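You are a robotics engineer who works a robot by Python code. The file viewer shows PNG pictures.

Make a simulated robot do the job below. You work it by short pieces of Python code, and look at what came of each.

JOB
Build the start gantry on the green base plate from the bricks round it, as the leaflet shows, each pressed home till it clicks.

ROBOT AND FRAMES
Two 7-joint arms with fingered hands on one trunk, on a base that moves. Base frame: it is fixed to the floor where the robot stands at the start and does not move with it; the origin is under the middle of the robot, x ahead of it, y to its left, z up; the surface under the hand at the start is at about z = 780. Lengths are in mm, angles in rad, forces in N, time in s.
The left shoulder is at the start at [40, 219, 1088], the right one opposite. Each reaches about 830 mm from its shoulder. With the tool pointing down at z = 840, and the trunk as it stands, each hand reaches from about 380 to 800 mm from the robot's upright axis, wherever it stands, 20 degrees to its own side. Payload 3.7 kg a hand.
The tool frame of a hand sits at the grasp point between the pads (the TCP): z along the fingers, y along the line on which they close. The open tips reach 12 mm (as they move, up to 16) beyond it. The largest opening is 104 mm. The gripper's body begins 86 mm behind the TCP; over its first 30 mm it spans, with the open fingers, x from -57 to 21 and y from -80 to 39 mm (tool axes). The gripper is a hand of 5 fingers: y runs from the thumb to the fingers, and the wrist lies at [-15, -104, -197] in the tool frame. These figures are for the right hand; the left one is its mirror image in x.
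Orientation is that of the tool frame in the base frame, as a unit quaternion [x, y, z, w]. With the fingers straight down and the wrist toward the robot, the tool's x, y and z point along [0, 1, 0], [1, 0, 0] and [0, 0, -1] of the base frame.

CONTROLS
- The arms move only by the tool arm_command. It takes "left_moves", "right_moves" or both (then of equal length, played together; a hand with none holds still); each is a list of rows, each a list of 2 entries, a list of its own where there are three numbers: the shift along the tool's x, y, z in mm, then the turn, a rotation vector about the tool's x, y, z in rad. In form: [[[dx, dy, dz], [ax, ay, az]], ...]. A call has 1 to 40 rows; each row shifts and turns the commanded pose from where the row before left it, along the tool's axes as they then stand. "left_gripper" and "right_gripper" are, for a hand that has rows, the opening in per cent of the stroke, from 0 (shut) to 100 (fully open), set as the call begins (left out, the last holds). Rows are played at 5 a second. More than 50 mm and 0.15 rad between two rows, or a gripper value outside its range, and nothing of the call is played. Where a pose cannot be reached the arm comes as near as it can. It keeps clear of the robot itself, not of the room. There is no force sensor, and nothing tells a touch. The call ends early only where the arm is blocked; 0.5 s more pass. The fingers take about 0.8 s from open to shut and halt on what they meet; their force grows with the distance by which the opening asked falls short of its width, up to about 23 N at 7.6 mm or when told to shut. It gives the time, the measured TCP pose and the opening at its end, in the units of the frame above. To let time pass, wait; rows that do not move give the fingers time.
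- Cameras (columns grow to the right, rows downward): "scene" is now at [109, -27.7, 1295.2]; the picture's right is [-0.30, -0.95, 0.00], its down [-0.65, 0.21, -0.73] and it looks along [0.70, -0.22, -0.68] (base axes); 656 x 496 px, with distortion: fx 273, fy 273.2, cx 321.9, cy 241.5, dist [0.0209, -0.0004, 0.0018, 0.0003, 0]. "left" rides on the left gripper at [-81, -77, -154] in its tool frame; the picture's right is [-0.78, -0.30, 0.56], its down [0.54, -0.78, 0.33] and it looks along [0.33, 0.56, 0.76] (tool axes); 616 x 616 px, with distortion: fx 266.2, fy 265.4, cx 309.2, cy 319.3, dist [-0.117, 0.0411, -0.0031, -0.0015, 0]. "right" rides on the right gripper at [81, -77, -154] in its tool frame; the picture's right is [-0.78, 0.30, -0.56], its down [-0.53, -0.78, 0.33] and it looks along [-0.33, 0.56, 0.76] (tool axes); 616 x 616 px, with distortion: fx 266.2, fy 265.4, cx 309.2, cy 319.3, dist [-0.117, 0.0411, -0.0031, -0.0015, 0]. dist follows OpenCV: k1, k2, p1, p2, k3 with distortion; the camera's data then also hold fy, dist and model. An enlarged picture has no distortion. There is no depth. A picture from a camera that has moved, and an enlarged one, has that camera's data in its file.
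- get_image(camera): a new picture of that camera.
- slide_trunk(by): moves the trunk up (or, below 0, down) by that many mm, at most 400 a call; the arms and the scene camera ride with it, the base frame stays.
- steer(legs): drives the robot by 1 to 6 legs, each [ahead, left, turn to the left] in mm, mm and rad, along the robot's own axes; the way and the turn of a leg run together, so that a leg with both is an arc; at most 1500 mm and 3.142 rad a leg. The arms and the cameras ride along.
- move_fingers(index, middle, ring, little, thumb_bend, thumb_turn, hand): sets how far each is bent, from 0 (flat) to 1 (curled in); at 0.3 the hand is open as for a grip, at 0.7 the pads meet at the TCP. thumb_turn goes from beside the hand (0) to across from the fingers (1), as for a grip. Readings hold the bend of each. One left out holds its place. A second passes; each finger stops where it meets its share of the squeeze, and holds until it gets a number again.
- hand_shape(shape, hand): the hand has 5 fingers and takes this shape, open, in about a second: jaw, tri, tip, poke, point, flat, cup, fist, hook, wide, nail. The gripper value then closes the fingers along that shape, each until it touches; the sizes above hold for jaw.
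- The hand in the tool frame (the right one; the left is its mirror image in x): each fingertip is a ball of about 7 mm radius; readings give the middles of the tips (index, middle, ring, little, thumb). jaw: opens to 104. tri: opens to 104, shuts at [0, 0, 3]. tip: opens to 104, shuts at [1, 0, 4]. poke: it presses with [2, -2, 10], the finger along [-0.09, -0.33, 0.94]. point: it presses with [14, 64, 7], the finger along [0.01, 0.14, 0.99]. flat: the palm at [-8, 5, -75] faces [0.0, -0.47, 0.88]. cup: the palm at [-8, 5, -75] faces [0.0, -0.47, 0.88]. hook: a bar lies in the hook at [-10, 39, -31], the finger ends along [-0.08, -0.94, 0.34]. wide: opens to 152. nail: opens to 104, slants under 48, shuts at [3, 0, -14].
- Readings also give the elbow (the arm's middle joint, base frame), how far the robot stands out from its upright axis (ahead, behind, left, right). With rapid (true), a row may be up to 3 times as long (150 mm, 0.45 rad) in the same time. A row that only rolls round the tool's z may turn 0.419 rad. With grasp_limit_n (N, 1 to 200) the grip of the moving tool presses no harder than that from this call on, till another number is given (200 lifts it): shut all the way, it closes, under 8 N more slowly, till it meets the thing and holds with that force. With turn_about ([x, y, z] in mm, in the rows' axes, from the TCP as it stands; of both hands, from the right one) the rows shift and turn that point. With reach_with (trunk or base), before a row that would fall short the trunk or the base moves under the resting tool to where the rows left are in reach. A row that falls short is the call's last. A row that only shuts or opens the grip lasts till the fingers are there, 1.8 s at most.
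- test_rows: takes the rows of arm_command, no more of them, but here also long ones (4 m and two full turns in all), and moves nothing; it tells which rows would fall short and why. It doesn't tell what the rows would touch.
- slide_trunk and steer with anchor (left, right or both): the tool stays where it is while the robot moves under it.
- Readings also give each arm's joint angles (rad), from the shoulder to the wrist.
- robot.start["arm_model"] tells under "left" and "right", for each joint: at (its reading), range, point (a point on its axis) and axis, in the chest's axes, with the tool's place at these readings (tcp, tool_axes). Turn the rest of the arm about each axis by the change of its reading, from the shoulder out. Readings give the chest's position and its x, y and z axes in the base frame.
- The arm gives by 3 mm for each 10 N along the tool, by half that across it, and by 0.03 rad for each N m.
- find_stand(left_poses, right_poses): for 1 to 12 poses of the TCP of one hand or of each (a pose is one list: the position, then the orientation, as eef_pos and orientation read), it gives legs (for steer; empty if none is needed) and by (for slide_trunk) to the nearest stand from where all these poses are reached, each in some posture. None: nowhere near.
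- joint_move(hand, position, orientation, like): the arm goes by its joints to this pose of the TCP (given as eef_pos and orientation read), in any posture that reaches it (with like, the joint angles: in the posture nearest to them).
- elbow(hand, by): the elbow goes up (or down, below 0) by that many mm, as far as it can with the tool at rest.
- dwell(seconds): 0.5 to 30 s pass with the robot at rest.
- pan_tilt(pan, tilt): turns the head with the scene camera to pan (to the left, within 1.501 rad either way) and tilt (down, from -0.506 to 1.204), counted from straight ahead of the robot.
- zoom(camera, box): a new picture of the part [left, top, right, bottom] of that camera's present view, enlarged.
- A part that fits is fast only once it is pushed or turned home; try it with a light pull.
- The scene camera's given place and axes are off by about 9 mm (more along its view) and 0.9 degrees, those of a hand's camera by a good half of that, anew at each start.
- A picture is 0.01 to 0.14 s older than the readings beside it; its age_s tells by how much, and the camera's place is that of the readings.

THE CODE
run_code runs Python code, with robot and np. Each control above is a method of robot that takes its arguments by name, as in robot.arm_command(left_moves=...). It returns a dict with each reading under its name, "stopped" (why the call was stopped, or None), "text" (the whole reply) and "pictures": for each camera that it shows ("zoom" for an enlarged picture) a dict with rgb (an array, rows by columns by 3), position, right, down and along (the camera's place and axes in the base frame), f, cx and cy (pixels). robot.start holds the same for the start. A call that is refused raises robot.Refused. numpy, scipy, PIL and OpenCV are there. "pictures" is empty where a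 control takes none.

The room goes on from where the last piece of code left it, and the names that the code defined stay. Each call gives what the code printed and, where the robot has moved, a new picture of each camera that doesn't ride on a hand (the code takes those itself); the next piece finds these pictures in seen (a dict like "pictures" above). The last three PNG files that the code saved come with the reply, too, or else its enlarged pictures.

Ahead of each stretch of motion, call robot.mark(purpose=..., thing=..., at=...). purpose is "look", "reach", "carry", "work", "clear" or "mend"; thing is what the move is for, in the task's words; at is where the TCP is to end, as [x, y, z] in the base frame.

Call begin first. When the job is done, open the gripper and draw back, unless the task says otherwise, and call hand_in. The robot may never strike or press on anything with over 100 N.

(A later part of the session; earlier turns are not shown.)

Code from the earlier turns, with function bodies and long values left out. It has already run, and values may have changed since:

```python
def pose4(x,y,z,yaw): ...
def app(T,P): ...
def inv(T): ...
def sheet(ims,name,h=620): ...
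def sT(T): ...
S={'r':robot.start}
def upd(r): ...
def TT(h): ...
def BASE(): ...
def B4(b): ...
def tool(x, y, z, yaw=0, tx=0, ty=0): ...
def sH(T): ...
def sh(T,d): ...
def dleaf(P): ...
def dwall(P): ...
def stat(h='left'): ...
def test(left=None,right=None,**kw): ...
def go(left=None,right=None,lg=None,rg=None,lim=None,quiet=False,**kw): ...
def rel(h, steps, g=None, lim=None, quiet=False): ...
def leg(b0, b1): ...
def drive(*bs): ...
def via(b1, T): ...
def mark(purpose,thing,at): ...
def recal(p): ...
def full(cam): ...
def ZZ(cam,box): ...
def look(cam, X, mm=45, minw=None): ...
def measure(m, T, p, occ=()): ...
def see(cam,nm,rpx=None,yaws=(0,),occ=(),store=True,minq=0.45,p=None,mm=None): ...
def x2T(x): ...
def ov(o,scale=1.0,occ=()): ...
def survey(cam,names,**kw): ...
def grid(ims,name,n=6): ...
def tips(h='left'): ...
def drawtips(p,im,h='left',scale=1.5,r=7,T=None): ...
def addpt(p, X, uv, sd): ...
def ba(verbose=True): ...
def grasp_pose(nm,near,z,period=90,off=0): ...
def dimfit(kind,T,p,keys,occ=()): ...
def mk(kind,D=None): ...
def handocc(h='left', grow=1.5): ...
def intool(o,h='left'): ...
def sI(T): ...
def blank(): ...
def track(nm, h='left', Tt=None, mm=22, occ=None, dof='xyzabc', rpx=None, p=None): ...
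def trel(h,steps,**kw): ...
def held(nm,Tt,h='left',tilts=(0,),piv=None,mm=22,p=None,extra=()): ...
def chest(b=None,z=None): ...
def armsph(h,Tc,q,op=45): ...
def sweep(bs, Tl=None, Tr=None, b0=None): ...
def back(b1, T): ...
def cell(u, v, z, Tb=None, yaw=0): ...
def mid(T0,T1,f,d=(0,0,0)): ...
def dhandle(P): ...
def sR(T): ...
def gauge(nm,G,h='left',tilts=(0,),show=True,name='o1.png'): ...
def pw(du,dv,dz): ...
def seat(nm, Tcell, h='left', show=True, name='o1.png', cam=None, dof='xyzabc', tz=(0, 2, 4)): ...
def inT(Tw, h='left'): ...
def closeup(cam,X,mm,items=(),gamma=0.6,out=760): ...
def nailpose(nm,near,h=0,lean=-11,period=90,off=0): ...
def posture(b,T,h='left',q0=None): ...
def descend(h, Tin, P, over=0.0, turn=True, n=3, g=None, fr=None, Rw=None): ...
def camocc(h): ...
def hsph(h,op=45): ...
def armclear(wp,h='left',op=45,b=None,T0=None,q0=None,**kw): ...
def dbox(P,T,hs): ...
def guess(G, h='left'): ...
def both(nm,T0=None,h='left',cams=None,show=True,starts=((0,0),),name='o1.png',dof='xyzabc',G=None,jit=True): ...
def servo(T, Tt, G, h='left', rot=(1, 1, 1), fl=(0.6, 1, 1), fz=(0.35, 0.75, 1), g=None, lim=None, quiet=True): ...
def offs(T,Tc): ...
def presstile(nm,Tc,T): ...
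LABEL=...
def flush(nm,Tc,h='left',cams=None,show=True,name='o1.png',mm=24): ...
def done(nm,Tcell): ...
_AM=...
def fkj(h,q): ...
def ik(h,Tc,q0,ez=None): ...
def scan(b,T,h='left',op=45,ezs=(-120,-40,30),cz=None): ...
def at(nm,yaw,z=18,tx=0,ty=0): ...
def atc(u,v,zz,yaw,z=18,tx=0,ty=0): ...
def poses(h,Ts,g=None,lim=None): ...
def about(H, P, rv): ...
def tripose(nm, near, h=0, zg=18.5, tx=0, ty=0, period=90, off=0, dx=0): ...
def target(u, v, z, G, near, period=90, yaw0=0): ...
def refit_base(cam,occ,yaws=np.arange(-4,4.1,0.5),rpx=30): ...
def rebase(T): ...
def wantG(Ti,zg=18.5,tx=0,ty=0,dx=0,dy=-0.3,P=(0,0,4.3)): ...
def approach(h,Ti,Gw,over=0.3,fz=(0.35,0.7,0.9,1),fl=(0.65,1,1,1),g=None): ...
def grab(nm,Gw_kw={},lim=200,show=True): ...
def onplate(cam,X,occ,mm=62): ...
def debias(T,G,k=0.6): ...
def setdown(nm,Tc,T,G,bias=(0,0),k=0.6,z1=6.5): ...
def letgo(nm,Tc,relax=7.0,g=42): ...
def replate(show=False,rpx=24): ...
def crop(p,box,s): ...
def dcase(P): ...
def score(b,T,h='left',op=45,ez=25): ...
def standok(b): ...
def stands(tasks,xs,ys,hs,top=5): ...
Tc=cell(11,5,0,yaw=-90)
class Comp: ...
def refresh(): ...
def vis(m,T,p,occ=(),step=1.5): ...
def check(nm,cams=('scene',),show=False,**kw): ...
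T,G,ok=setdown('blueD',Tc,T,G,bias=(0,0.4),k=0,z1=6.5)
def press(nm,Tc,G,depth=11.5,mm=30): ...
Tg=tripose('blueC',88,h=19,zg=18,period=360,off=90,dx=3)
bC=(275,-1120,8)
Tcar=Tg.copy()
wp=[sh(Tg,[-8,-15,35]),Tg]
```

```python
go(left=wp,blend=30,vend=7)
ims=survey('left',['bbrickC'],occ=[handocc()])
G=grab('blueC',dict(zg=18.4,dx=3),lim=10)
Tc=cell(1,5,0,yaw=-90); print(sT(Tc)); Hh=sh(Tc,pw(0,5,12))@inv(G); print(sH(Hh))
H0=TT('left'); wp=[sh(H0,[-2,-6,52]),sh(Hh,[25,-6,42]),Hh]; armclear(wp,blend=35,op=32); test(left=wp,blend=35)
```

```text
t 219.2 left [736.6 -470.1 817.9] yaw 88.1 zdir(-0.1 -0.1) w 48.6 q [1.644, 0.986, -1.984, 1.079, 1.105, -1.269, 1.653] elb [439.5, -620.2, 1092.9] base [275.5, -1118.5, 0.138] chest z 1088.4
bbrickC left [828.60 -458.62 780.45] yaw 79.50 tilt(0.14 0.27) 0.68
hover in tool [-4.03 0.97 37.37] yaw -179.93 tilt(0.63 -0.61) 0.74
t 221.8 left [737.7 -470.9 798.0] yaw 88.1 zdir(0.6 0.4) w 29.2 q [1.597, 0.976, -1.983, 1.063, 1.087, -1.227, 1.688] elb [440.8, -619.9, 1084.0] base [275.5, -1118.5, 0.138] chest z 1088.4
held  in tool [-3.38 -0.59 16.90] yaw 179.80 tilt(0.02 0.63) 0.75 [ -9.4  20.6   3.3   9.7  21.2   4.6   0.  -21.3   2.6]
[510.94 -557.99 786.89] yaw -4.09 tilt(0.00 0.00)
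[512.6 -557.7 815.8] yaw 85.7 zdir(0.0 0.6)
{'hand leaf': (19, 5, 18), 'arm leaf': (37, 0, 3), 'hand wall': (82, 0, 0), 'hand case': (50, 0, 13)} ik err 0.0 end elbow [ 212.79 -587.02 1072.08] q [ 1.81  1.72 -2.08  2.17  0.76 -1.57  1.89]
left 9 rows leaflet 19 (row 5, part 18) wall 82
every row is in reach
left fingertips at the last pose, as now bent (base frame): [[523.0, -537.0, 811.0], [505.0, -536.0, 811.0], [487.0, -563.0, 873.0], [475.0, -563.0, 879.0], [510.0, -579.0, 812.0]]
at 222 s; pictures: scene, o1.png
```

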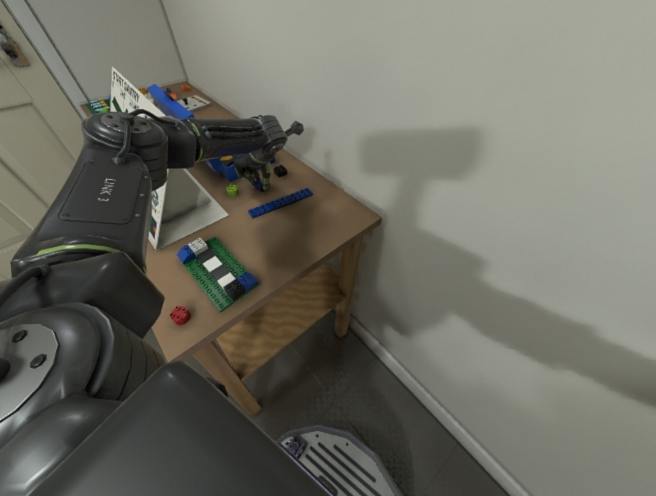

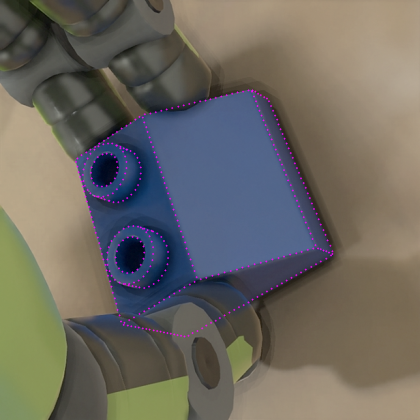

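```python
mark('carry','blue slope',Tc@inv(G))
wp=[sh(H0,[-2,-6,52]),sh(Hh,[30,-14,42]),Hh]
go(left=wp,blend=35,vend=6)
o=held('blueC',G,tilts=(-4,0,4)); G=intool(o); print(sI(G),o['q'])
T,R,G,ps_=both('blueC',G=G,show=False); print(sT(S['plate_left']),sT(S['plate_scene']),tips()[[0,1,4]].ravel())
d,a=offs(T,Tc)
if S['q']>0.55 and np.abs(a).max()<4:
    T,G,ok=setdown('blueC',Tc,T,G,bias=(0,0.5),k=0,z1=6.5); print(ok,S['r']['left_gripper_width'])
```

```text
t 225.2 left [511.9 -557.2 813.9] yaw 85.4 zdir(0.1 0.6) w 27.8 q [1.785, 1.731, -2.033, 2.173, 0.764, -1.571, 1.878] elb [209.0, -590.0, 1067.8] base [275.5, -1118.5, 0.138] chest z 1084.7
in tool [-3.25 -1.00 16.74] yaw 179.38 tilt(-1.33 0.58) 0.7732187792084981
blueC u 16.78 v 82.30 z 11.68 yaw -89.81 tilt(0.24 -1.56) q 0.80 [0.79, 0.87] | in tool [-3.43 -1.27 16.22] yaw 179.27 tilt(-1.86 0.51)
[474.98 -635.44 780.62] yaw 85.94 tilt(0.34 -0.32) [474.04 -636.11 780.72] yaw 85.90 tilt(0.00 0.00) [ -7.5  19.4   4.6   8.7  19.8   3.4   0.  -21.3   2.6]
blueC u 16.04 v 81.54 z 6.08 yaw -89.77 tilt(-0.07 -0.02) q 0.81 [0.76, 0.88] | in tool [-3.36 -1.24 16.42] yaw 179.22 tilt(-1.60 0.80)
   off [ 1.54 -0.04  6.08] [0.07 0.02 0.23]
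not lined up
False 27.8
at 226 s; pictures: scene, 829_zoom.png, 831_zoom.png, 832_zoom.png
```

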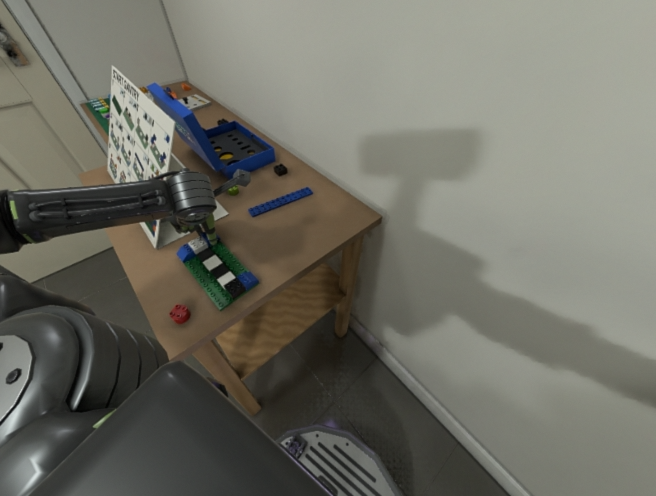

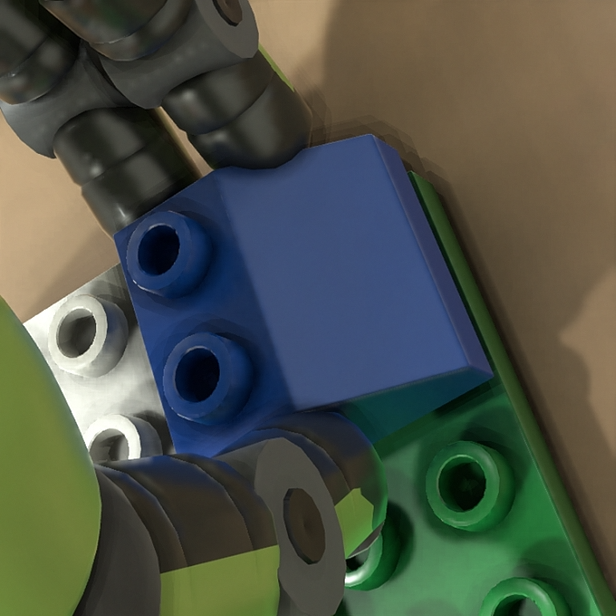

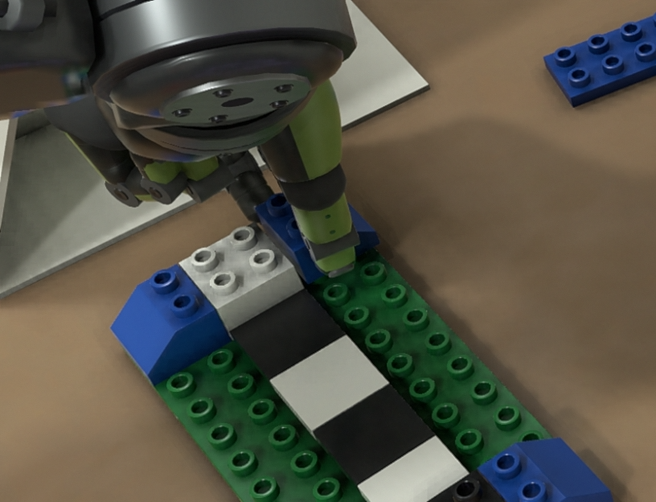

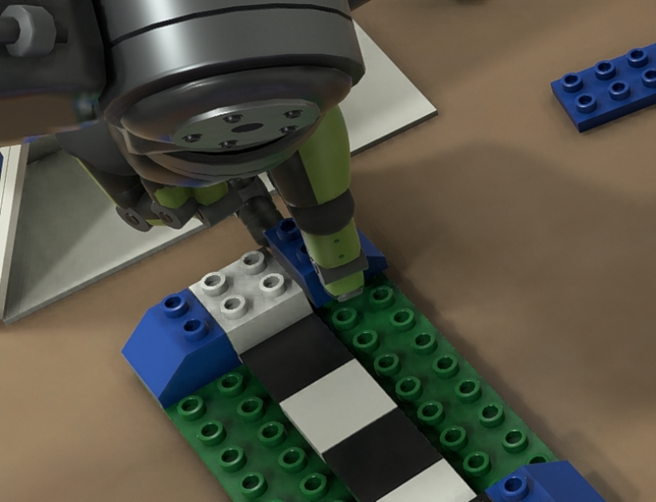

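```python
servo(T,sh(Tc,pw(0,0.0,2.6)),G,rot=(0.5,0.5,0.5),fl=(0.8,1,1,1),fz=(0,0.25,0.7,1))
T,R,G,ps_=both('blueC',G=G); d,a=offs(T,Tc); print(d,a,sT(S['plate_scene']))
if np.abs(d[:2]).max()<0.55 and d[2]<4.3: press('blueC',Tc,G)
```

```text
blueC u 15.93 v 80.05 z 3.49 yaw -89.89 tilt(-0.12 0.30) q 0.85 [0.73, 0.88] | in tool [-3.48 -1.33 16.14] yaw 179.16 tilt(-1.30 0.79)
[0.05 0.07 3.49] [ 0.12 -0.3   0.11] [473.60 -636.19 780.72] yaw 86.05 tilt(0.00 0.00)
t 228.4 left [509.9 -556.6 802.8] yaw 85.6 zdir(1.9 1.3) w 25.9 q [1.751, 1.745, -2.063, 2.176, 0.71, -1.508, 1.93] elb [205.6, -587.5, 1068.0] base [275.5, -1118.5, 0.138] chest z 1083.7
blueC u 16.00 v 80.00 z -0.17 yaw -90.00 tilt(0.38 0.26) q 0.82 [0.77, 0.87] | in tool [-3.04 -1.27 15.04] yaw 179.54 tilt(-1.37 1.43)
   blueC: height -0.17 tilt -0.38 -0.26 | height only -0.04 (q 0.78)
   went down 3.5 [ -8.9  18.6   4.7   9.2  19.6   3.6  -0.7 -21.6   2. ]
at 228 s; pictures: scene, o1.png
```

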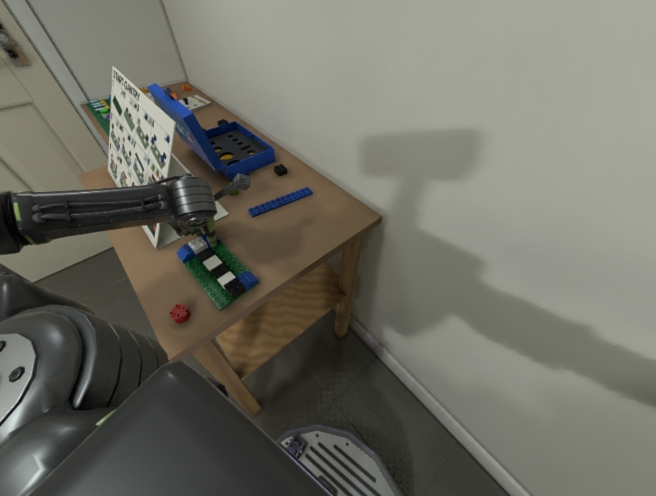

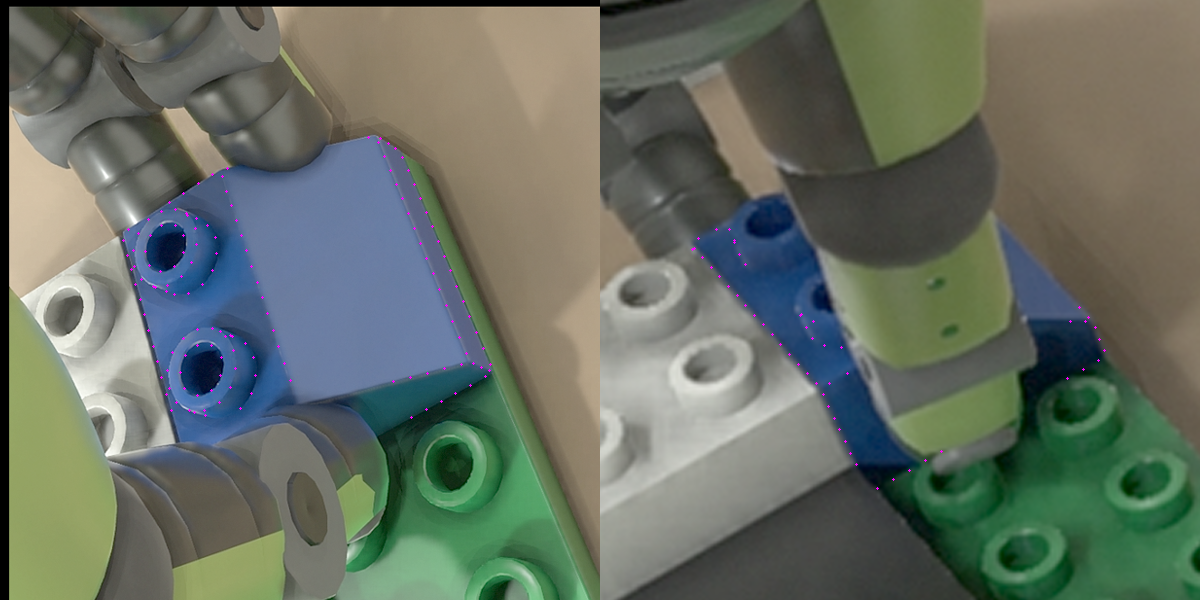

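```python
TcC=Tc
tA=tripose('blueA',54,zg=18,period=360,off=-90,dx=-3); print(sH(tA)); tFR=atc(11,1,0,86)
stands([tA],range(110,230,30),range(20,200,40),range(-35,1,10))
print(); stands([tFR],range(20,220,40),range(-1120,-900,40),range(0,41,10))
tbC=tripose('bbrickC',79,zg=19,ty=-6); tLT=atc(1,3,19.2,86,ty=-6); tLT2=atc(1,3,19.2,-4,ty=4)
print(); stands([tbC,tLT],range(240,400,40),range(-1180,-1020,40),range(-10,21,10))
scan((300,-1120,5),tbC); scan((300,-1120,5),tLT); scan((300,-1120,5),tripose('bbrickC',79,zg=19,ty=0))
```

```text
[894.5 393.6 798.5] yaw 53.8 zdir(0.0 0.0)
(52, (170, 140, -15), 45, [52])
(51, (140, 140, -35), 70, [51])
(49, (140, 140, -25), 70, [49])
(47, (140, 180, -25), 93, [47])
(44, (140, 100, -25), 51, [44])

(77, (20, -1040, 30), 31, [77])
(70, (60, -1000, 40), 66, [70])
(70, (20, -1000, 30), 71, [70])
(68, (100, -1040, 40), 31, [68])
(67, (20, -1120, 0), 46, [67])

(27, (320, -1140, 0), 39, [27, 40])
(24, (280, -1100, 0), 84, [28, 24])
(14, (280, -1060, 10), 48, [26, 14])
(13, (320, -1100, 0), 44, [29, 13])
(13, (280, -1100, -10), 131, [13, 16])
   rel 583 613 yaw 74 reach 576 hand 18(16) | ez -120 e0 j6:0.70 arm 82 | ez  -40 e0 j4:0.78 arm 47 | ez   29 e0 j3:0.01 arm 68
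   rel 228 547 yaw 81 reach 276 hand 15(15) | ez -120 e0 j4:0.17 arm 137 | ez  -40 e0 j4:0.17 arm 137 | ez   30 e0 j4:0.17 arm 137
   rel 583 613 yaw 74 reach 590 hand 5(0) | ez -120 e0 j4:0.63 arm 81 | ez  -40 e0 j4:0.63 arm 67 | ez   16 e0 j3:0.02 arm 81
at 228 s; pictures: none, as the robot has not moved
```

```python
letgo('blueC',TcC,relax=7.5,g=40)
def relpose(x,y,z,yaw,tx=0,ty=0): return B4(BASE())@tool(x,y,z,yaw,tx,ty)
bA=(140,120,-20); Tg=tripose('blueA',54,h=19,zg=18.5,period=360,off=-90,dx=-3)
Tcar=relpose(520,260,1085,45); print(sH(Tcar),sH(back(bA,Tcar)))
wp=[sh(TT('left'),[4,-8,55]),Tcar]; q=armclear(wp,blend=60,op=42); test(left=wp,blend=60)
route=[(30,-900,3),(5,-250,-5),bA]; sweep(route,Tl=Tcar)
wp2=[sh(Tg,[-25,-30,90]),sh(Tg,[-2,-2,25]),Tg]; armclear(wp2,b=bA,T0=back(bA,Tcar),q0=q,blend=60)
```

```text
[754.8 -789.4 1085.0] yaw 52.9 zdir(0.0 0.0) [717.6 186.5 1085.0] yaw 25.0 zdir(0.0 0.0)
{'hand leaf': (26, 0, 17), 'hand wall': (83, 12, 0)} ik err 0.0 end elbow [ 472.63 -670.57 1205.85] q [ 2.08  0.73 -1.64  1.65  1.31 -1.86  1.56]
left 13 rows leaflet 26 (row 0, part 17) wall 83
every row is in reach
left fingertips at the last pose, as now bent (base frame): [[777.0, -773.0, 1081.0], [763.0, -763.0, 1081.0], [729.0, -781.0, 1142.0], [719.0, -776.0, 1149.0], [736.0, -814.0, 1083.0]]
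{'left leaf': (30, (17, -764)), 'left wall': (76, (140, 120)), 'left handle': (112, (140, 120)), 'right leaf': (145, (140, 120)), 'right wall': (52, (275, -1118)), 'legs': (50, (132, 105))}
{'hand wall': (76, 10, 18), 'arm wall': (45, 4, 13), 'arm handle': (44, 9, 12)} ik err 0.0 end elbow [ 551.24  417.73 1074.9 ] q [ 1.55  0.75 -1.84  0.84  1.08 -1.27  1.54]
at 230 s; pictures: scene
```

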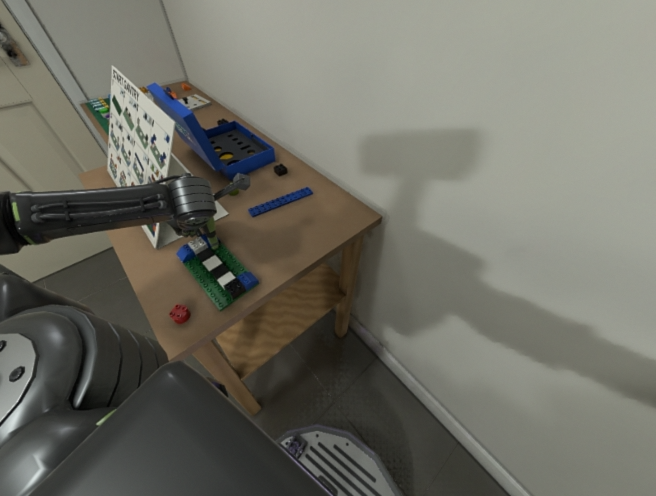

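```python
route=[(20,-880,3),bA]; sweep(route,Tl=Tcar)
mark('reach','blue slope',Tg)
go(left=wp,blend=60,lg=46)
replate()
for nm in ('blueC','blueD'): check(nm)
blank()
```

```text
{'left leaf': (30, (11, -711)), 'left wall': (76, (140, 119)), 'left handle': (112, (140, 119)), 'right leaf': (145, (81, -83)), 'right wall': (52, (275, -1118)), 'legs': (45, (114, 39))}
t 234.1 left [753.4 -790.2 1085.4] yaw 53.0 zdir(-0.2 0.2) w 48.1 q [2.131, 0.733, -1.712, 1.662, 1.344, -1.824, 1.574] elb [466.6, -673.0, 1216.5] base [275.5, -1118.5, 0.138] chest z 1086.5
plate [473.53 -636.20 780.49] yaw 85.99 tilt(0.00 0.00) 0.88 was [473.31 -635.50 780.49] yaw 85.91 tilt(0.00 0.00)
blueC u 16.00 v 80.00 z 0.19 yaw -90.00 tilt(-0.26 0.23) q 0.87 [0.87] | 
   blueC: height 0.19 tilt 0.26 -0.23 | height only 0.07 (q 0.82)
blueD u 176.00 v 80.00 z 0.03 yaw -90.00 tilt(-0.11 -0.10) q 0.87 [0.87] | 
   blueD: height 0.03 tilt 0.11 0.10 | height only -0.00 (q 0.88)
at 234 s; pictures: scene, n.png
```

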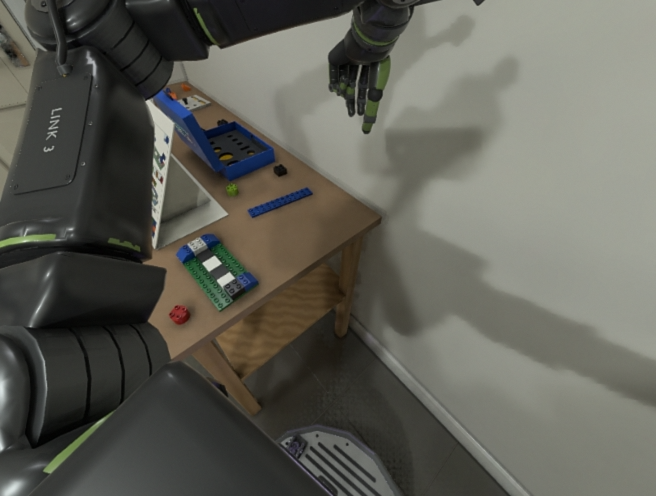

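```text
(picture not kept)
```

```python
drive(*route); stat('left')
ims=survey('scene',['blueA','orangeA','orangeB','wbrickA','wbrickB','yellow'],occ=[handocc(),camocc('left')]); ba(False); refresh()
Tg=tripose('blueA',54,h=19,zg=18.5,period=360,off=-90,dx=-3)
wp2=[sh(Tg,[-25,-30,90]),sh(Tg,[-2,-2,25]),Tg]; armclear(wp2,blend=60); test(left=wp2+[sh(Tg,[0,0,-19])],blend=60); blank()
```

```text
base [143.7, 125.1, -0.347] t 241.6 out [572.0, 387.0, 486.0, 588.0]
t 241.6 left [720.9 190.1 1085.0] yaw 24.9 zdir(-0.0 0.2) w 48.1 q [2.131, 0.735, -1.712, 1.663, 1.344, -1.826, 1.574] elb [521.7, 431.6, 1218.7] base [143.7, 125.1, -0.347] chest z 1087.2
blueA scene [897.46 396.98 775.59] yaw 144.33 tilt(-0.04 -0.91) 0.79
orangeA scene [886.10 323.93 777.24] yaw -114.98 tilt(-0.32 0.84) 0.95
orangeB scene [987.65 379.78 776.33] yaw -14.27 tilt(-0.39 -0.20) 0.94
wbrickA scene [784.70 331.26 780.21] yaw 63.12 tilt(-0.96 -0.57) 0.89
wbrickB scene [815.37 392.81 781.87] yaw 19.90 tilt(-0.57 -0.65) 0.83
yellow scene [830.57 475.22 771.61] yaw 84.03 tilt(-0.41 -0.62) 0.86
{'hand wall': (76, 10, 18), 'arm wall': (42, 4, 13), 'arm handle': (44, 10, 12)} ik err 0.0 end elbow [ 554.99  422.18 1082.89] q [ 1.58  0.74 -1.91  0.87  1.13 -1.26  1.57]
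left 11 rows leaflet 242 (row 0, part 0) wall 76
every row is in reach
left fingertips at the last pose, as now bent (base frame): [[919.0, 416.0, 795.0], [907.0, 425.0, 795.0], [870.0, 405.0, 854.0], [860.0, 411.0, 861.0], [876.0, 370.0, 797.0]]
at 242 s; pictures: scene, n.png
```

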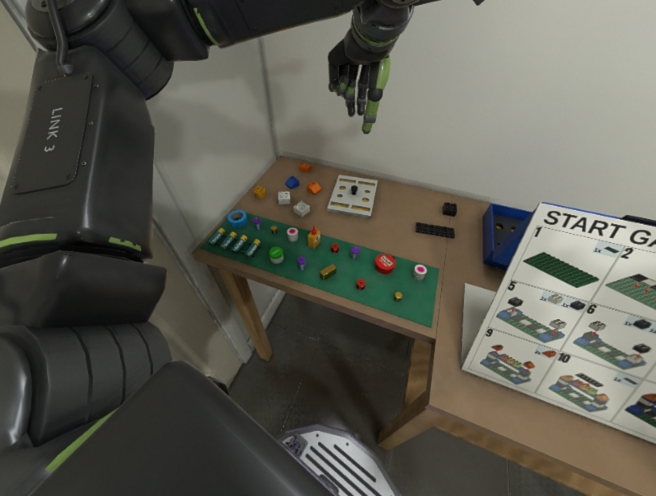

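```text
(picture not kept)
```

```python
go(left=wp2,blend=60,vend=7)
G=grab('blueA',dict(zg=18.8,dx=-3.3),lim=10)
Tc=cell(11,1,0,yaw=90); Hh=sh(Tc,pw(0,-5,12))@inv(G); print(sH(Hh))
bF=(50,-1000,32)
Tcar=relpose(520,200,1100,45); print(sH(Tcar),sH(back(bF,Tcar)))
H0=TT('left'); wp=[sh(H0,[-4,-8,55]),mid(H0,Tcar,0.55,[25,-10,0]),Tcar]; q=armclear(wp,blend=60,op=32); test(left=wp,blend=60)
sweep([bF],Tl=Tcar)
```

```text
t 244.5 left [895.0 396.4 817.0] yaw 54.0 zdir(0.1 0.3) w 48.1 q [1.58, 0.763, -1.894, 0.89, 1.105, -1.271, 1.581] elb [554.6, 428.6, 1080.5] base [143.6, 125.1, -0.347] chest z 1084.9
hover in tool [1.47 -2.26 36.02] yaw 0.14 tilt(-0.47 0.05) 0.85
t 247.3 left [894.4 392.5 799.9] yaw 54.0 zdir(-0.3 0.2) w 27.1 q [1.539, 0.738, -1.885, 0.85, 1.108, -1.248, 1.578] elb [556.7, 416.5, 1074.3] base [143.7, 125.1, -0.347] chest z 1084.9
held  in tool [3.28 -2.02 18.72] yaw -0.06 tilt(-0.15 0.25) 0.74 [ -8.2  19.1   4.2   9.   19.    3.8   0.2 -22.8   3.5]
[434.1 -711.0 817.6] yaw 85.8 zdir(0.2 0.2)
[700.7 136.3 1100.0] yaw 25.1 zdir(0.0 0.0) [385.0 -554.8 1100.0] yaw 77.0 zdir(0.0 0.0)
{'hand wall': (79, 0, 18), 'arm wall': (59, 3, 13), 'arm handle': (43, 0, 12)} ik err 0.0 end elbow [ 531.2   382.44 1228.56] q [ 2.12  0.57 -1.65  1.59  1.38 -1.89  1.65]
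left 13 rows leaflet 212 (row 12, part 10) wall 79
every row is in reach
left fingertips at the last pose, as now bent (base frame): [[721.0, 138.0, 1096.0], [714.0, 153.0, 1096.0], [684.0, 157.0, 1160.0], [678.0, 166.0, 1166.0], [680.0, 127.0, 1097.0]]
{'left leaf': (82, (-1, -234)), 'left wall': (116, (143, 125)), 'left handle': (137, (143, 125)), 'right leaf': (140, (143, 125)), 'right wall': (248, (49, -1000)), 'legs': (49, (143, 125))}
at 247 s; pictures: scene, o1.png
```

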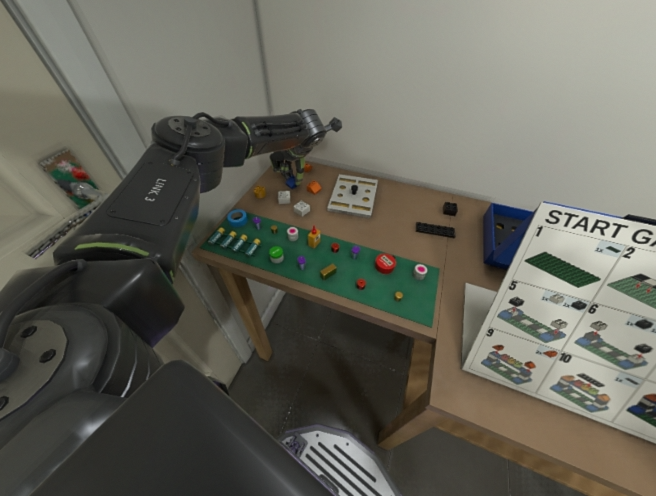

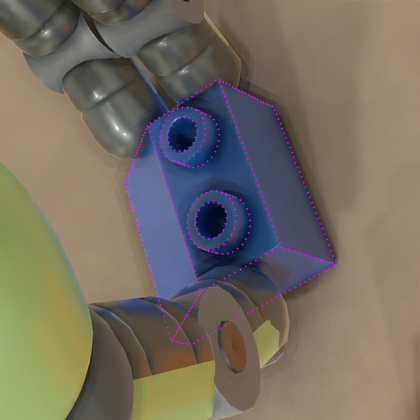

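```python
mark('mend','blue slope',sh(TT('left'),[0,0,-1.6]))
rel('left',[[0,0,0],[0,0,-1.0],[0,0,-0.7]],g=37,quiet=True)
rel('left',[[0,0,0]],g=0,lim=10)
o=held('blueA',G); G=intool(o); print(sI(G),o['q'],tips()[[0,1,4]].ravel()); sheet([ov(o,1.0)],'o1.png',420)
```

```text
t 250.0 left [895.5 393.0 798.4] yaw 54.0 zdir(-0.3 0.2) w 27.8 q [1.538, 0.737, -1.885, 0.848, 1.107, -1.248, 1.581] elb [555.9, 418.7, 1071.3] base [143.7, 125.1, -0.347] chest z 1084.9
in tool [3.70 -1.02 17.03] yaw 0.06 tilt(0.12 0.39) 0.7825352735017955 [ -7.6  20.    3.2   8.8  20.2   4.5   0.  -22.5   2.9]
at 250 s; pictures: scene, o1.png
```

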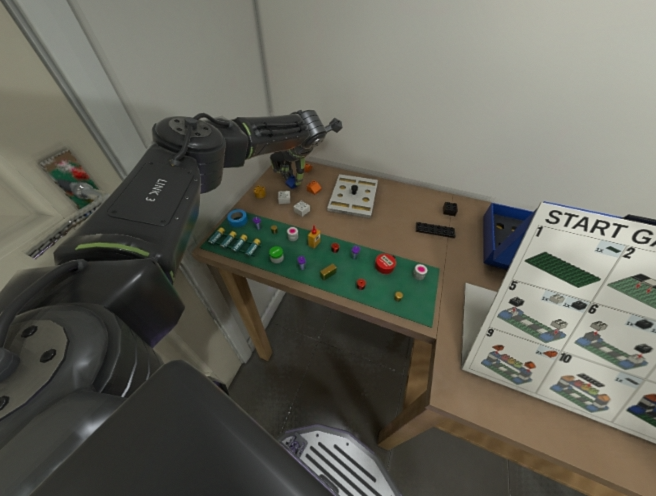

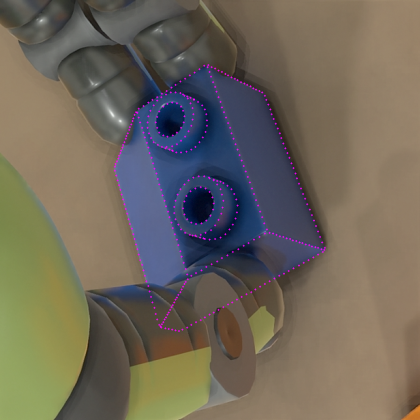

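```python
mark('carry','blue slope',Tc@inv(G))
Tcar=relpose(530,140,1100,48)
H0=TT('left'); wp=[sh(H0,[-4,-8,55]),mid(H0,Tcar,0.55,[25,-10,0]),Tcar]; armclear(wp,blend=60,op=32); sweep([bF],Tl=Tcar)
go(left=wp,blend=60)
o=held('blueA',G,tilts=(-3,0,3)); G1=intool(o); print(sI(G1),o['q'])
assert o['q']>0.55 and np.linalg.norm(G1[:3,3]-G[:3,3])<1.5
drive(bF)
o=held('blueA',G1,tilts=(-3,0,3)); G=intool(o); print(sI(G),o['q']); replate()
Tc=cell(11,1,0,yaw=90); Hh=sh(Tc,pw(0,-5,12))@inv(G); wp=[sh(Hh,[-5,5,70]),Hh]; armclear(wp,blend=50,op=32); test(left=wp,blend=50); blank()
```

```text
{'hand wall': (79, 0, 18), 'arm wall': (66, 2, 13), 'arm handle': (44, 0, 12)} ik err 0.0 end elbow [ 535.61  321.78 1234.45] q [ 2.09  0.38 -1.64  1.45  1.39 -1.93  1.75]
{'left leaf': (56, (24, -140)), 'left wall': (175, (143, 125)), 'left handle': (150, (143, 125)), 'right leaf': (140, (143, 125)), 'right wall': (248, (49, -1000)), 'legs': (49, (143, 125))}
t 254.0 left [688.8 77.4 1100.1] yaw 27.8 zdir(-0.1 0.5) w 27.6 q [2.232, 0.37, -1.847, 1.468, 1.545, -1.796, 1.77] elb [515.6, 325.2, 1267.7] base [143.6, 125.1, -0.347] chest z 1087.1
in tool [3.63 -1.69 16.84] yaw -0.67 tilt(-0.25 0.67) 0.8081286225206613
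base [45.0, -995.5, 0.56] t 260.6 out [575.0, 387.0, 389.0, 587.0]
in tool [3.16 -2.03 16.68] yaw -0.23 tilt(0.23 0.10) 0.7885531484778391
plate [473.34 -636.34 780.49] yaw 86.03 tilt(0.00 0.00) 0.91 was [473.31 -635.50 780.49] yaw 85.91 tilt(0.00 0.00)
{} ik err 0.0 end elbow [ 228.83 -625.   1141.86] q [ 1.76  0.05 -2.06  1.58  1.35 -1.6   2.47]
left 9 rows leaflet 136 (row 1, part 23) wall 354
every row is in reach
left fingertips at the last pose, as now bent (base frame): [[445.0, -694.0, 811.0], [427.0, -693.0, 811.0], [409.0, -715.0, 880.0], [397.0, -715.0, 885.0], [432.0, -734.0, 812.0]]
at 261 s; pictures: scene, n.png
```

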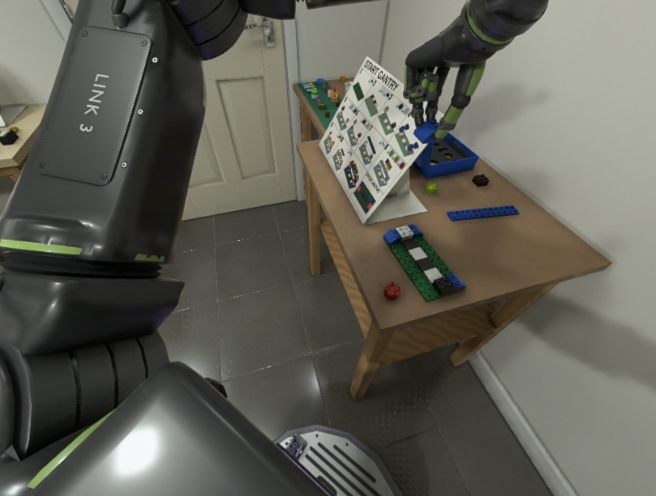

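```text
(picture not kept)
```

```python
def setdown(nm,Tc,T,G,bias=(0,0),k=0.0,z1=6.5,tol=0.55):
    T,G=debias(T,G,k); servo(T,sh(Tc,pw(bias[0],bias[1],z1)),G)
    T,R,G,ps_=both(nm,G=G,show=False); T,G=debias(T,G,k); d,a=offs(T,Tc); print('   off',d,a)
    if np.abs(d[:2]).max()>2.0 or S['q']<0.5 or d[2]<4.8: print('not lined up'); blank(); return T,G,False
    servo(T,sh(Tc,pw(bias[0]*.1,bias[1]*.1,2.6)),G,rot=(0.5,0.5,0.6),fl=(0.85,1,1,1),fz=(0.05,0.3,0.7,1))
    T,R,G,ps_=both(nm,G=G); T,G=debias(T,G,k); d,a=offs(T,Tc); print('   off',d,a,'plate',sT(S['plate_scene']))
    return T,G,bool(np.abs(d[:2]).max()<tol and d[2]<4.3)
go(left=wp,blend=50,vend=6)
T,R,G,ps_=both('blueA',G=G,show=False); d,a=offs(T,Tc); ok=False
if S['q']>0.55 and np.abs(a).max()<4:
    T,G,ok=setdown('blueA',Tc,T,G,bias=(0,-0.5)); print(ok,S['r']['left_gripper_width'])
if ok: press('blueA',Tc,G)
```

```text
t 263.3 left [433.4 -711.8 815.3] yaw 85.5 zdir(-0.3 0.1) w 27.0 q [1.775, 0.061, -2.054, 1.616, 1.353, -1.604, 2.482] elb [231.9, -620.4, 1144.0] base [45.0, -995.5, 0.56] chest z 1086.5
blueA u 176.88 v 9.74 z 11.09 yaw 89.76 tilt(-0.16 0.34) q 0.71 [0.74, 0.74] | in tool [3.33 -1.42 17.60] yaw -0.32 tilt(0.60 -0.16)
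blueA u 176.21 v 14.90 z 6.44 yaw 89.93 tilt(-0.16 0.08) q 0.78 [0.72, 0.76] | in tool [3.42 -1.42 17.56] yaw 0.06 tilt(0.52 -0.14)
   off [1.1  0.21 6.44] [-0.16  0.08 -0.07]
blueA u 176.18 v 15.91 z 3.55 yaw 89.98 tilt(-0.39 -0.99) q 0.76 [0.73, 0.77] | in tool [3.74 -1.52 16.93] yaw -0.10 tilt(-0.73 -0.28)
   off [0.09 0.18 3.55] [-0.39 -0.99 -0.03] plate [473.78 -636.65 780.37] yaw 86.13 tilt(0.00 0.00)
True 27.2
t 266.5 left [440.7 -711.8 804.1] yaw 86.1 zdir(0.0 0.3) w 23.3 q [1.74, 0.042, -2.063, 1.564, 1.332, -1.592, 2.478] elb [236.0, -626.1, 1132.1] base [45.0, -995.5, 0.56] chest z 1086.9
blueA u 176.00 v 16.00 z 0.21 yaw 90.00 tilt(-0.52 -0.00) q 0.66 [0.72, 0.73] | in tool [3.71 -1.24 16.41] yaw -0.02 tilt(0.05 -0.22)
   blueA: height 0.21 tilt -0.52 -0.00 | height only -0.02 (q 0.58)
   went down 3.0 [ -8.4  18.6   4.2   8.4  18.3   2.9   0.1 -20.8   3.2]
at 267 s; pictures: scene, o1.png
```

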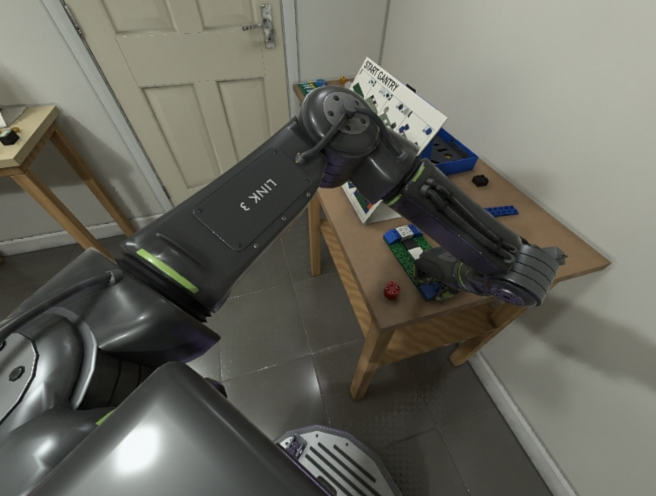

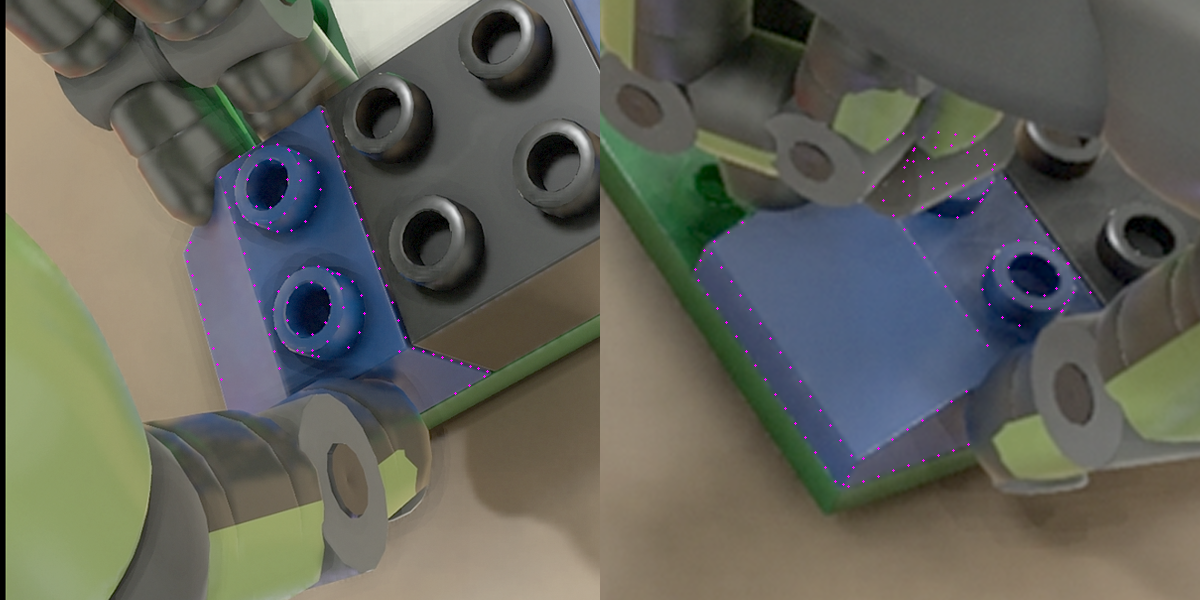

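```python
letgo('blueA',Tc,relax=8,g=40)
Tg=tripose('bbrickC',79,h=19,zg=17.3,ty=-6,tx=4); print(sH(Tg))
bK=(310,-1135,0)
Tcar=Tg.copy(); Tcar[:3,:3]=tool(0,0,0,100).__getitem__((slice(0,3),slice(0,3))); 
Tup=tool(680,-620,900,62); Tcar=via(bK,Tup); print(sH(Tcar))
for Tcar in [Tcar, tool(430,-600,900,86)]:
    wp=[sh(TT('left'),[0,0,60]),Tcar]; q=armclear(wp,blend=40,op=44); sweep([bK],Tl=Tcar); print(sH(back(bK,Tcar)))
wp2=[sh(Tg,[-15,-25,45]),Tg]; armclear(wp2+[sh(Tg,[0,0,-19])],b=bK,T0=back(bK,Tcar),q0=q,blend=40)
```

```text
[827.2 -457.8 816.6] yaw 79.2 zdir(5.1 -5.0)
[84.9 -362.6 900.0] yaw 94.1 zdir(0.0 0.0)
{} ik err 0.0 end elbow [-208.98 -522.25 1064.09] q [ 2.41  1.68 -2.32  2.09  0.9  -1.63  1.46]
{'left leaf': (-13, (241, -1079)), 'left wall': (161, (309, -1135)), 'right wall': (44, (309, -1135)), 'legs': (94, (164, -1035))}
[680.0 -620.0 900.0] yaw 62.0 zdir(0.0 0.0)
{'hand leaf': (77, 5, 13)} ik err 0.0 end elbow [ 164.55 -565.35 1186.33] q [ 1.93  0.32 -2.03  1.6   1.37 -1.59  2.17]
{'left leaf': (77, (45, -995)), 'left wall': (-36, (309, -1135)), 'right wall': (44, (309, -1135)), 'legs': (94, (164, -1035))}
[846.3 -1004.4 900.0] yaw 53.9 zdir(0.0 0.0)
{'arm leaf': (55, 13, 2), 'hand wall': (-35, 0, 0), 'arm wall': (39, 0, 6), 'hand case': (15, 15, 16)} ik err 0.0 end elbow [ 519.71 -648.05 1094.69] q [ 1.68  1.05 -2.24  0.82  1.44 -0.9   1.38]
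at 269 s; pictures: scene
```

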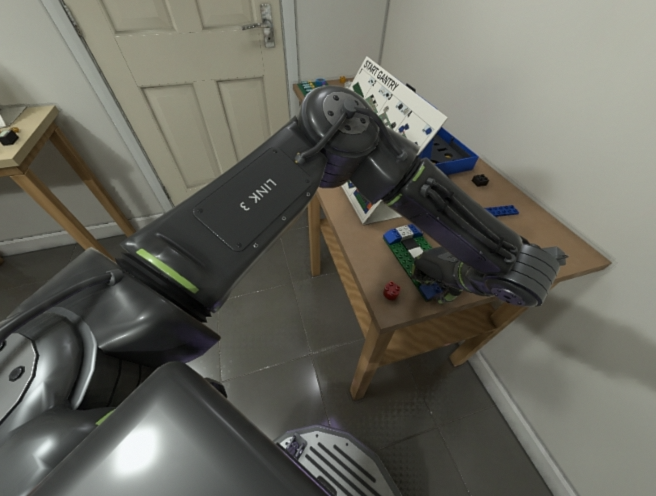

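```python
def anchored(bs,T,q0=None,op=45):
    b=BASE(); q=np.array(S['r']['left_joint angles']) if q0 is None else q0; res=[]; rg=_AM['left']['range']; cz=S['r']['chest position'][2]
    for t in bs:
        t=np.array([t[0],t[1],np.radians(t[2])]); L=np.array(leg(b,t))
        for u in np.linspace(0,1,12):
            th=L[2]*u; V=np.eye(2) if abs(th)<1e-6 else np.array([[np.sin(th),-(1-np.cos(th))],[1-np.cos(th),np.sin(th)]])/th
            C=pose4(b[0],b[1],cz,b[2])@pose4(*(V@L[:2]*u),0,th); Tc_=inv(C)@T; q,e=ik('left',Tc_,q); s=armsph('left',Tc_,q,op); W=app(C,s[:,:3])
            res.append((round(float((np.minimum.reduce([dleaf(W),dwall(W),dcase(W)])-s[:,3]).min())),round(float(e)),round(float(np.minimum(q-rg[:,0],rg[:,1]-q).min()),2)))
        b=t
    print(res[::2],q); return q
Tup=tool(590,-620,895,80); wp=[sh(TT('left'),[3,3,60]),Tup]; q=armclear(wp,blend=40,op=44); test(left=wp,blend=40)
q=anchored([bK],Tup,q)
wp2=[sh(Tg,[-15,-25,45]),Tg]; armclear(wp2+[sh(Tg,[0,0,-19])],b=bK,T0=Tup,q0=q,blend=40)
```

```text
{'hand leaf': (77, 7, 18)} ik err 0.0 end elbow [ 265.45 -700.11 1117.03] q [ 1.69 -0.22 -2.    0.53  1.37 -1.45  1.6 ]
left 8 rows leaflet 77 (row 7, part 18) wall 219
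every row is in reach
left fingertips at the last pose, as now bent (base frame): [[602.0, -594.0, 891.0], [586.0, -591.0, 891.0], [564.0, -622.0, 953.0], [553.0, -621.0, 958.0], [584.0, -649.0, 892.0]]
[(77, 0, 0.19), (77, 0, 0.5), (77, 0, 0.47), (77, 0, 0.38), (77, 0, 0.28), (77, 0, 0.13)] [ 2.41  1.91 -2.22  2.3   0.81 -1.97  1.63]
{'hand leaf': (69, 1, 18), 'arm leaf': (59, 5, 3), 'hand wall': (22, 8, 0), 'arm wall': (101, 8, 6), 'hand case': (15, 9, 16)} ik err 0.0 end elbow [ 526.7  -653.22 1106.44] q [ 1.76  1.02 -2.43  0.82  1.57 -0.85  1.39]
at 269 s; pictures: scene
```

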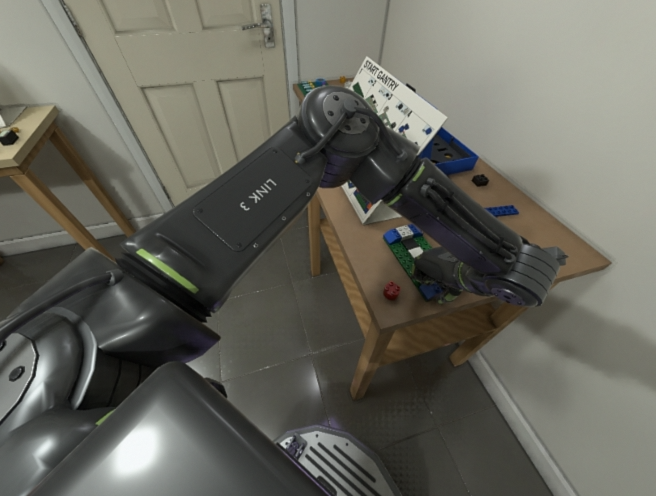

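```python
Tup=tool(570,-600,885,76); wp=[sh(TT('left'),[3,3,60]),Tup]; q=armclear(wp,blend=40,op=44); q=anchored([bK],Tup,q)
mark('reach','black brick',Tg)
go(left=wp,blend=40,lg=44)
def adrive(t):
    L=leg(BASE(),np.array([t[0],t[1],np.radians(t[2])])); r=upd(robot.steer(legs=[L],anchor='left')); stat('left'); return r
adrive(bK)
replate(); check('blueA')
ims=survey('scene',['bbrickC'],occ=[handocc(),camocc('left')])
Tg=tripose('bbrickC',79,h=19,zg=17.3,ty=-6,tx=4)
wp2=[sh(Tg,[-15,-25,45]),Tg]; armclear(wp2+[sh(Tg,[0,0,-19])],blend=40,op=44); test(left=wp2+[sh(Tg,[0,0,-19])],blend=40); blank()
```

```text
{'hand leaf': (54, 6, 18)} ik err 0.0 end elbow [ 244.68 -651.14 1131.3 ] q [ 1.74 -0.05 -2.01  0.82  1.35 -1.4   1.67]
[(54, 0, 0.35), (54, 0, 0.51), (54, 0, 0.43), (54, 0, 0.34), (54, 0, 0.23), (54, 0, 0.15)] [ 2.37  2.06 -2.13  2.31  0.73 -1.9   1.41]
t 270.4 left [569.8 -599.8 885.2] yaw 76.2 zdir(-0.2 0.0) w 44.1 q [1.744, -0.016, -1.99, 0.876, 1.326, -1.417, 1.702] elb [242.1, -640.2, 1136.9] base [45.0, -995.5, 0.56] chest z 1087.2
t 277.1 left [571.5 -601.8 884.3] yaw 75.5 zdir(-0.1 0.0) w 44.1 q [2.313, 2.072, -2.082, 2.323, 0.749, -1.883, 1.415] elb [261.2, -627.5, 988.7] base [314.3, -1132.7, -0.002] chest z 1086.6
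plate [474.14 -635.74 780.49] yaw 85.99 tilt(0.00 0.00) 0.88 was [473.31 -635.50 780.49] yaw 85.91 tilt(0.00 0.00)
blueA u 176.00 v 16.00 z 0.01 yaw 90.00 tilt(0.15 0.06) q 0.84 [0.85] | 
   blueA: height 0.01 tilt 0.15 0.06 | height only 0.08 (q 0.87)
bbrickC scene [830.26 -453.35 776.33] yaw 79.19 tilt(-0.06 -0.16) 0.89
{'hand leaf': (51, 0, 18), 'arm leaf': (51, 5, 3), 'hand wall': (22, 8, 0), 'arm wall': (101, 8, 6), 'hand case': (16, 9, 16)} ik err 0.0 end elbow [ 525.43 -647.3  1109.51] q [ 1.79  1.04 -2.45  0.87  1.53 -0.85  1.42]
left 10 rows leaflet 51 (row 0, part 18) wall 22
every row is in reach
left fingertips at the last pose, as now bent (base frame): [[843.0, -432.0, 794.0], [827.0, -428.0, 792.0], [797.0, -456.0, 852.0], [785.0, -454.0, 857.0], [823.0, -489.0, 798.0]]
at 277 s; pictures: scene, n.png
```

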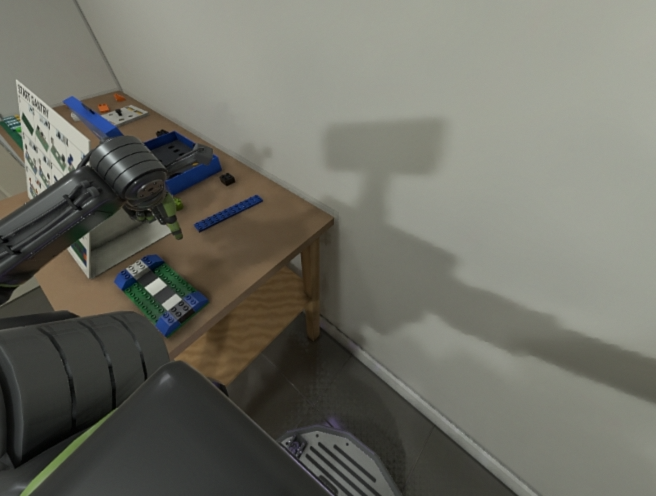

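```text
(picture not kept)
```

```python
Tg=tripose('bbrickC',79,h=19,zg=17.3,ty=-6,tx=-4); print(sH(Tg))
wp2=[sh(Tg,[-20,-30,50]),Tg]; armclear(wp2+[sh(Tg,[0,0,-19])],blend=40,op=44); test(left=wp2+[sh(Tg,[0,0,-19])],blend=40)
go(left=wp2,blend=40,vend=7)
G=grab('bbrickC',dict(zg=18,ty=-6,tx=-4),lim=14)
Tc=target(1,3,19.2,G,86); Hh=sh(Tc,pw(0,0,13))@inv(G); print(sH(Hh))
H0=TT('left'); wp=[sh(H0,[-6,-10,60]),sh(Hh,[45,-14,45]),Hh]; armclear(wp,blend=40,op=32); test(left=wp,blend=40)
```

```text
[827.1 -458.4 816.6] yaw 79.6 zdir(6.6 2.8)
{'hand leaf': (52, 0, 18), 'arm leaf': (59, 5, 3), 'hand wall': (23, 8, 0), 'arm wall': (102, 8, 6), 'hand case': (21, 9, 16)} ik err 0.0 end elbow [ 519.21 -643.88 1114.75] q [ 1.83  1.06 -2.49  1.02  1.24 -0.86  1.7 ]
left 10 rows leaflet 52 (row 0, part 18) wall 23
every row is in reach
left fingertips at the last pose, as now bent (base frame): [[843.0, -432.0, 797.0], [826.0, -428.0, 796.0], [796.0, -464.0, 851.0], [783.0, -463.0, 855.0], [823.0, -490.0, 793.0]]
t 280.4 left [827.3 -459.4 818.2] yaw 79.4 zdir(6.7 2.8) w 44.1 q [1.723, 1.159, -2.138, 1.052, 1.077, -1.009, 1.604] elb [496.9, -633.7, 1096.1] base [314.3, -1132.6, -0.002] chest z 1085.6
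hover in tool [3.82 -0.82 36.79] yaw 89.77 tilt(-5.82 3.76) 0.78
t 283.2 left [827.9 -456.9 797.7] yaw 79.9 zdir(6.9 3.2) w 23.9 q [1.667, 1.143, -2.135, 1.025, 1.072, -0.967, 1.642] elb [502.0, -636.9, 1090.7] base [314.3, -1132.6, -0.002] chest z 1085.6
held  in tool [2.18 -3.14 16.98] yaw 93.85 tilt(-7.41 3.34) 0.69 [ -9.5  17.2   5.    8.4  18.6   3.3   1.1 -23.    3.3]
[479.0 -553.6 836.4] yaw 90.2 zdir(7.4 3.3)
{'hand leaf': (18, 7, 18), 'arm leaf': (43, 3, 3), 'hand wall': (24, 0, 0), 'arm wall': (103, 0, 6), 'hand case': (30, 0, 16)} ik err 0.0 end elbow [ 147.64 -689.33  995.87] q [ 1.95  2.42 -1.96  2.37  0.58 -1.55  1.58]
left 12 rows leaflet 16 (row 11, part 12) wall 24
every row is in reach
left fingertips at the last pose, as now bent (base frame): [[489.0, -535.0, 834.0], [472.0, -534.0, 834.0], [447.0, -564.0, 894.0], [435.0, -565.0, 898.0], [479.0, -576.0, 833.0]]
at 283 s; pictures: scene, o1.png
```

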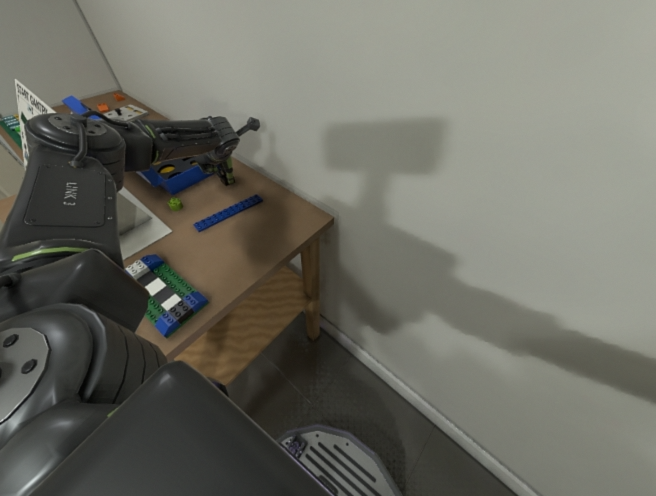

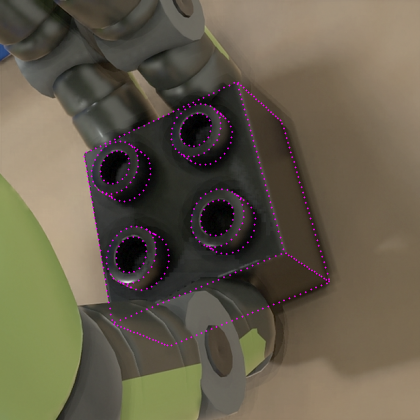

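```python
mark('carry','black brick',Tc@inv(G))
go(left=wp,blend=40,vend=6)
o=held('bbrickC',G,tilts=(-3,0,3)); G=intool(o); print(sI(G),o['q'])
T,R,G,ps_=both('bbrickC',G=G); d,a=offs(T,Tc); print(d,a,sT(S['plate_left']),sT(S['plate_scene']))
```

```text
t 287.4 left [480.4 -552.5 838.3] yaw 90.1 zdir(7.6 3.1) w 23.3 q [1.857, 2.395, -1.922, 2.361, 0.611, -1.501, 1.627] elb [146.6, -686.9, 1019.2] base [314.3, -1132.6, -0.002] chest z 1086.8
in tool [2.53 -3.01 17.94] yaw 93.29 tilt(-7.62 3.46) 0.7222452182859541
bbrickC u 15.99 v 46.17 z 32.83 yaw 0.32 tilt(0.25 -0.67) q 0.72 [0.73, 0.87] | in tool [2.39 -3.19 17.48] yaw 93.22 tilt(-8.17 3.39)
[ 0.01  1.83 13.63] [0.68 0.24 0.31] [475.91 -635.86 779.94] yaw 86.07 tilt(0.00 0.00) [474.13 -635.94 780.66] yaw 85.97 tilt(0.00 0.00)
at 287 s; pictures: scene, o1.png
```

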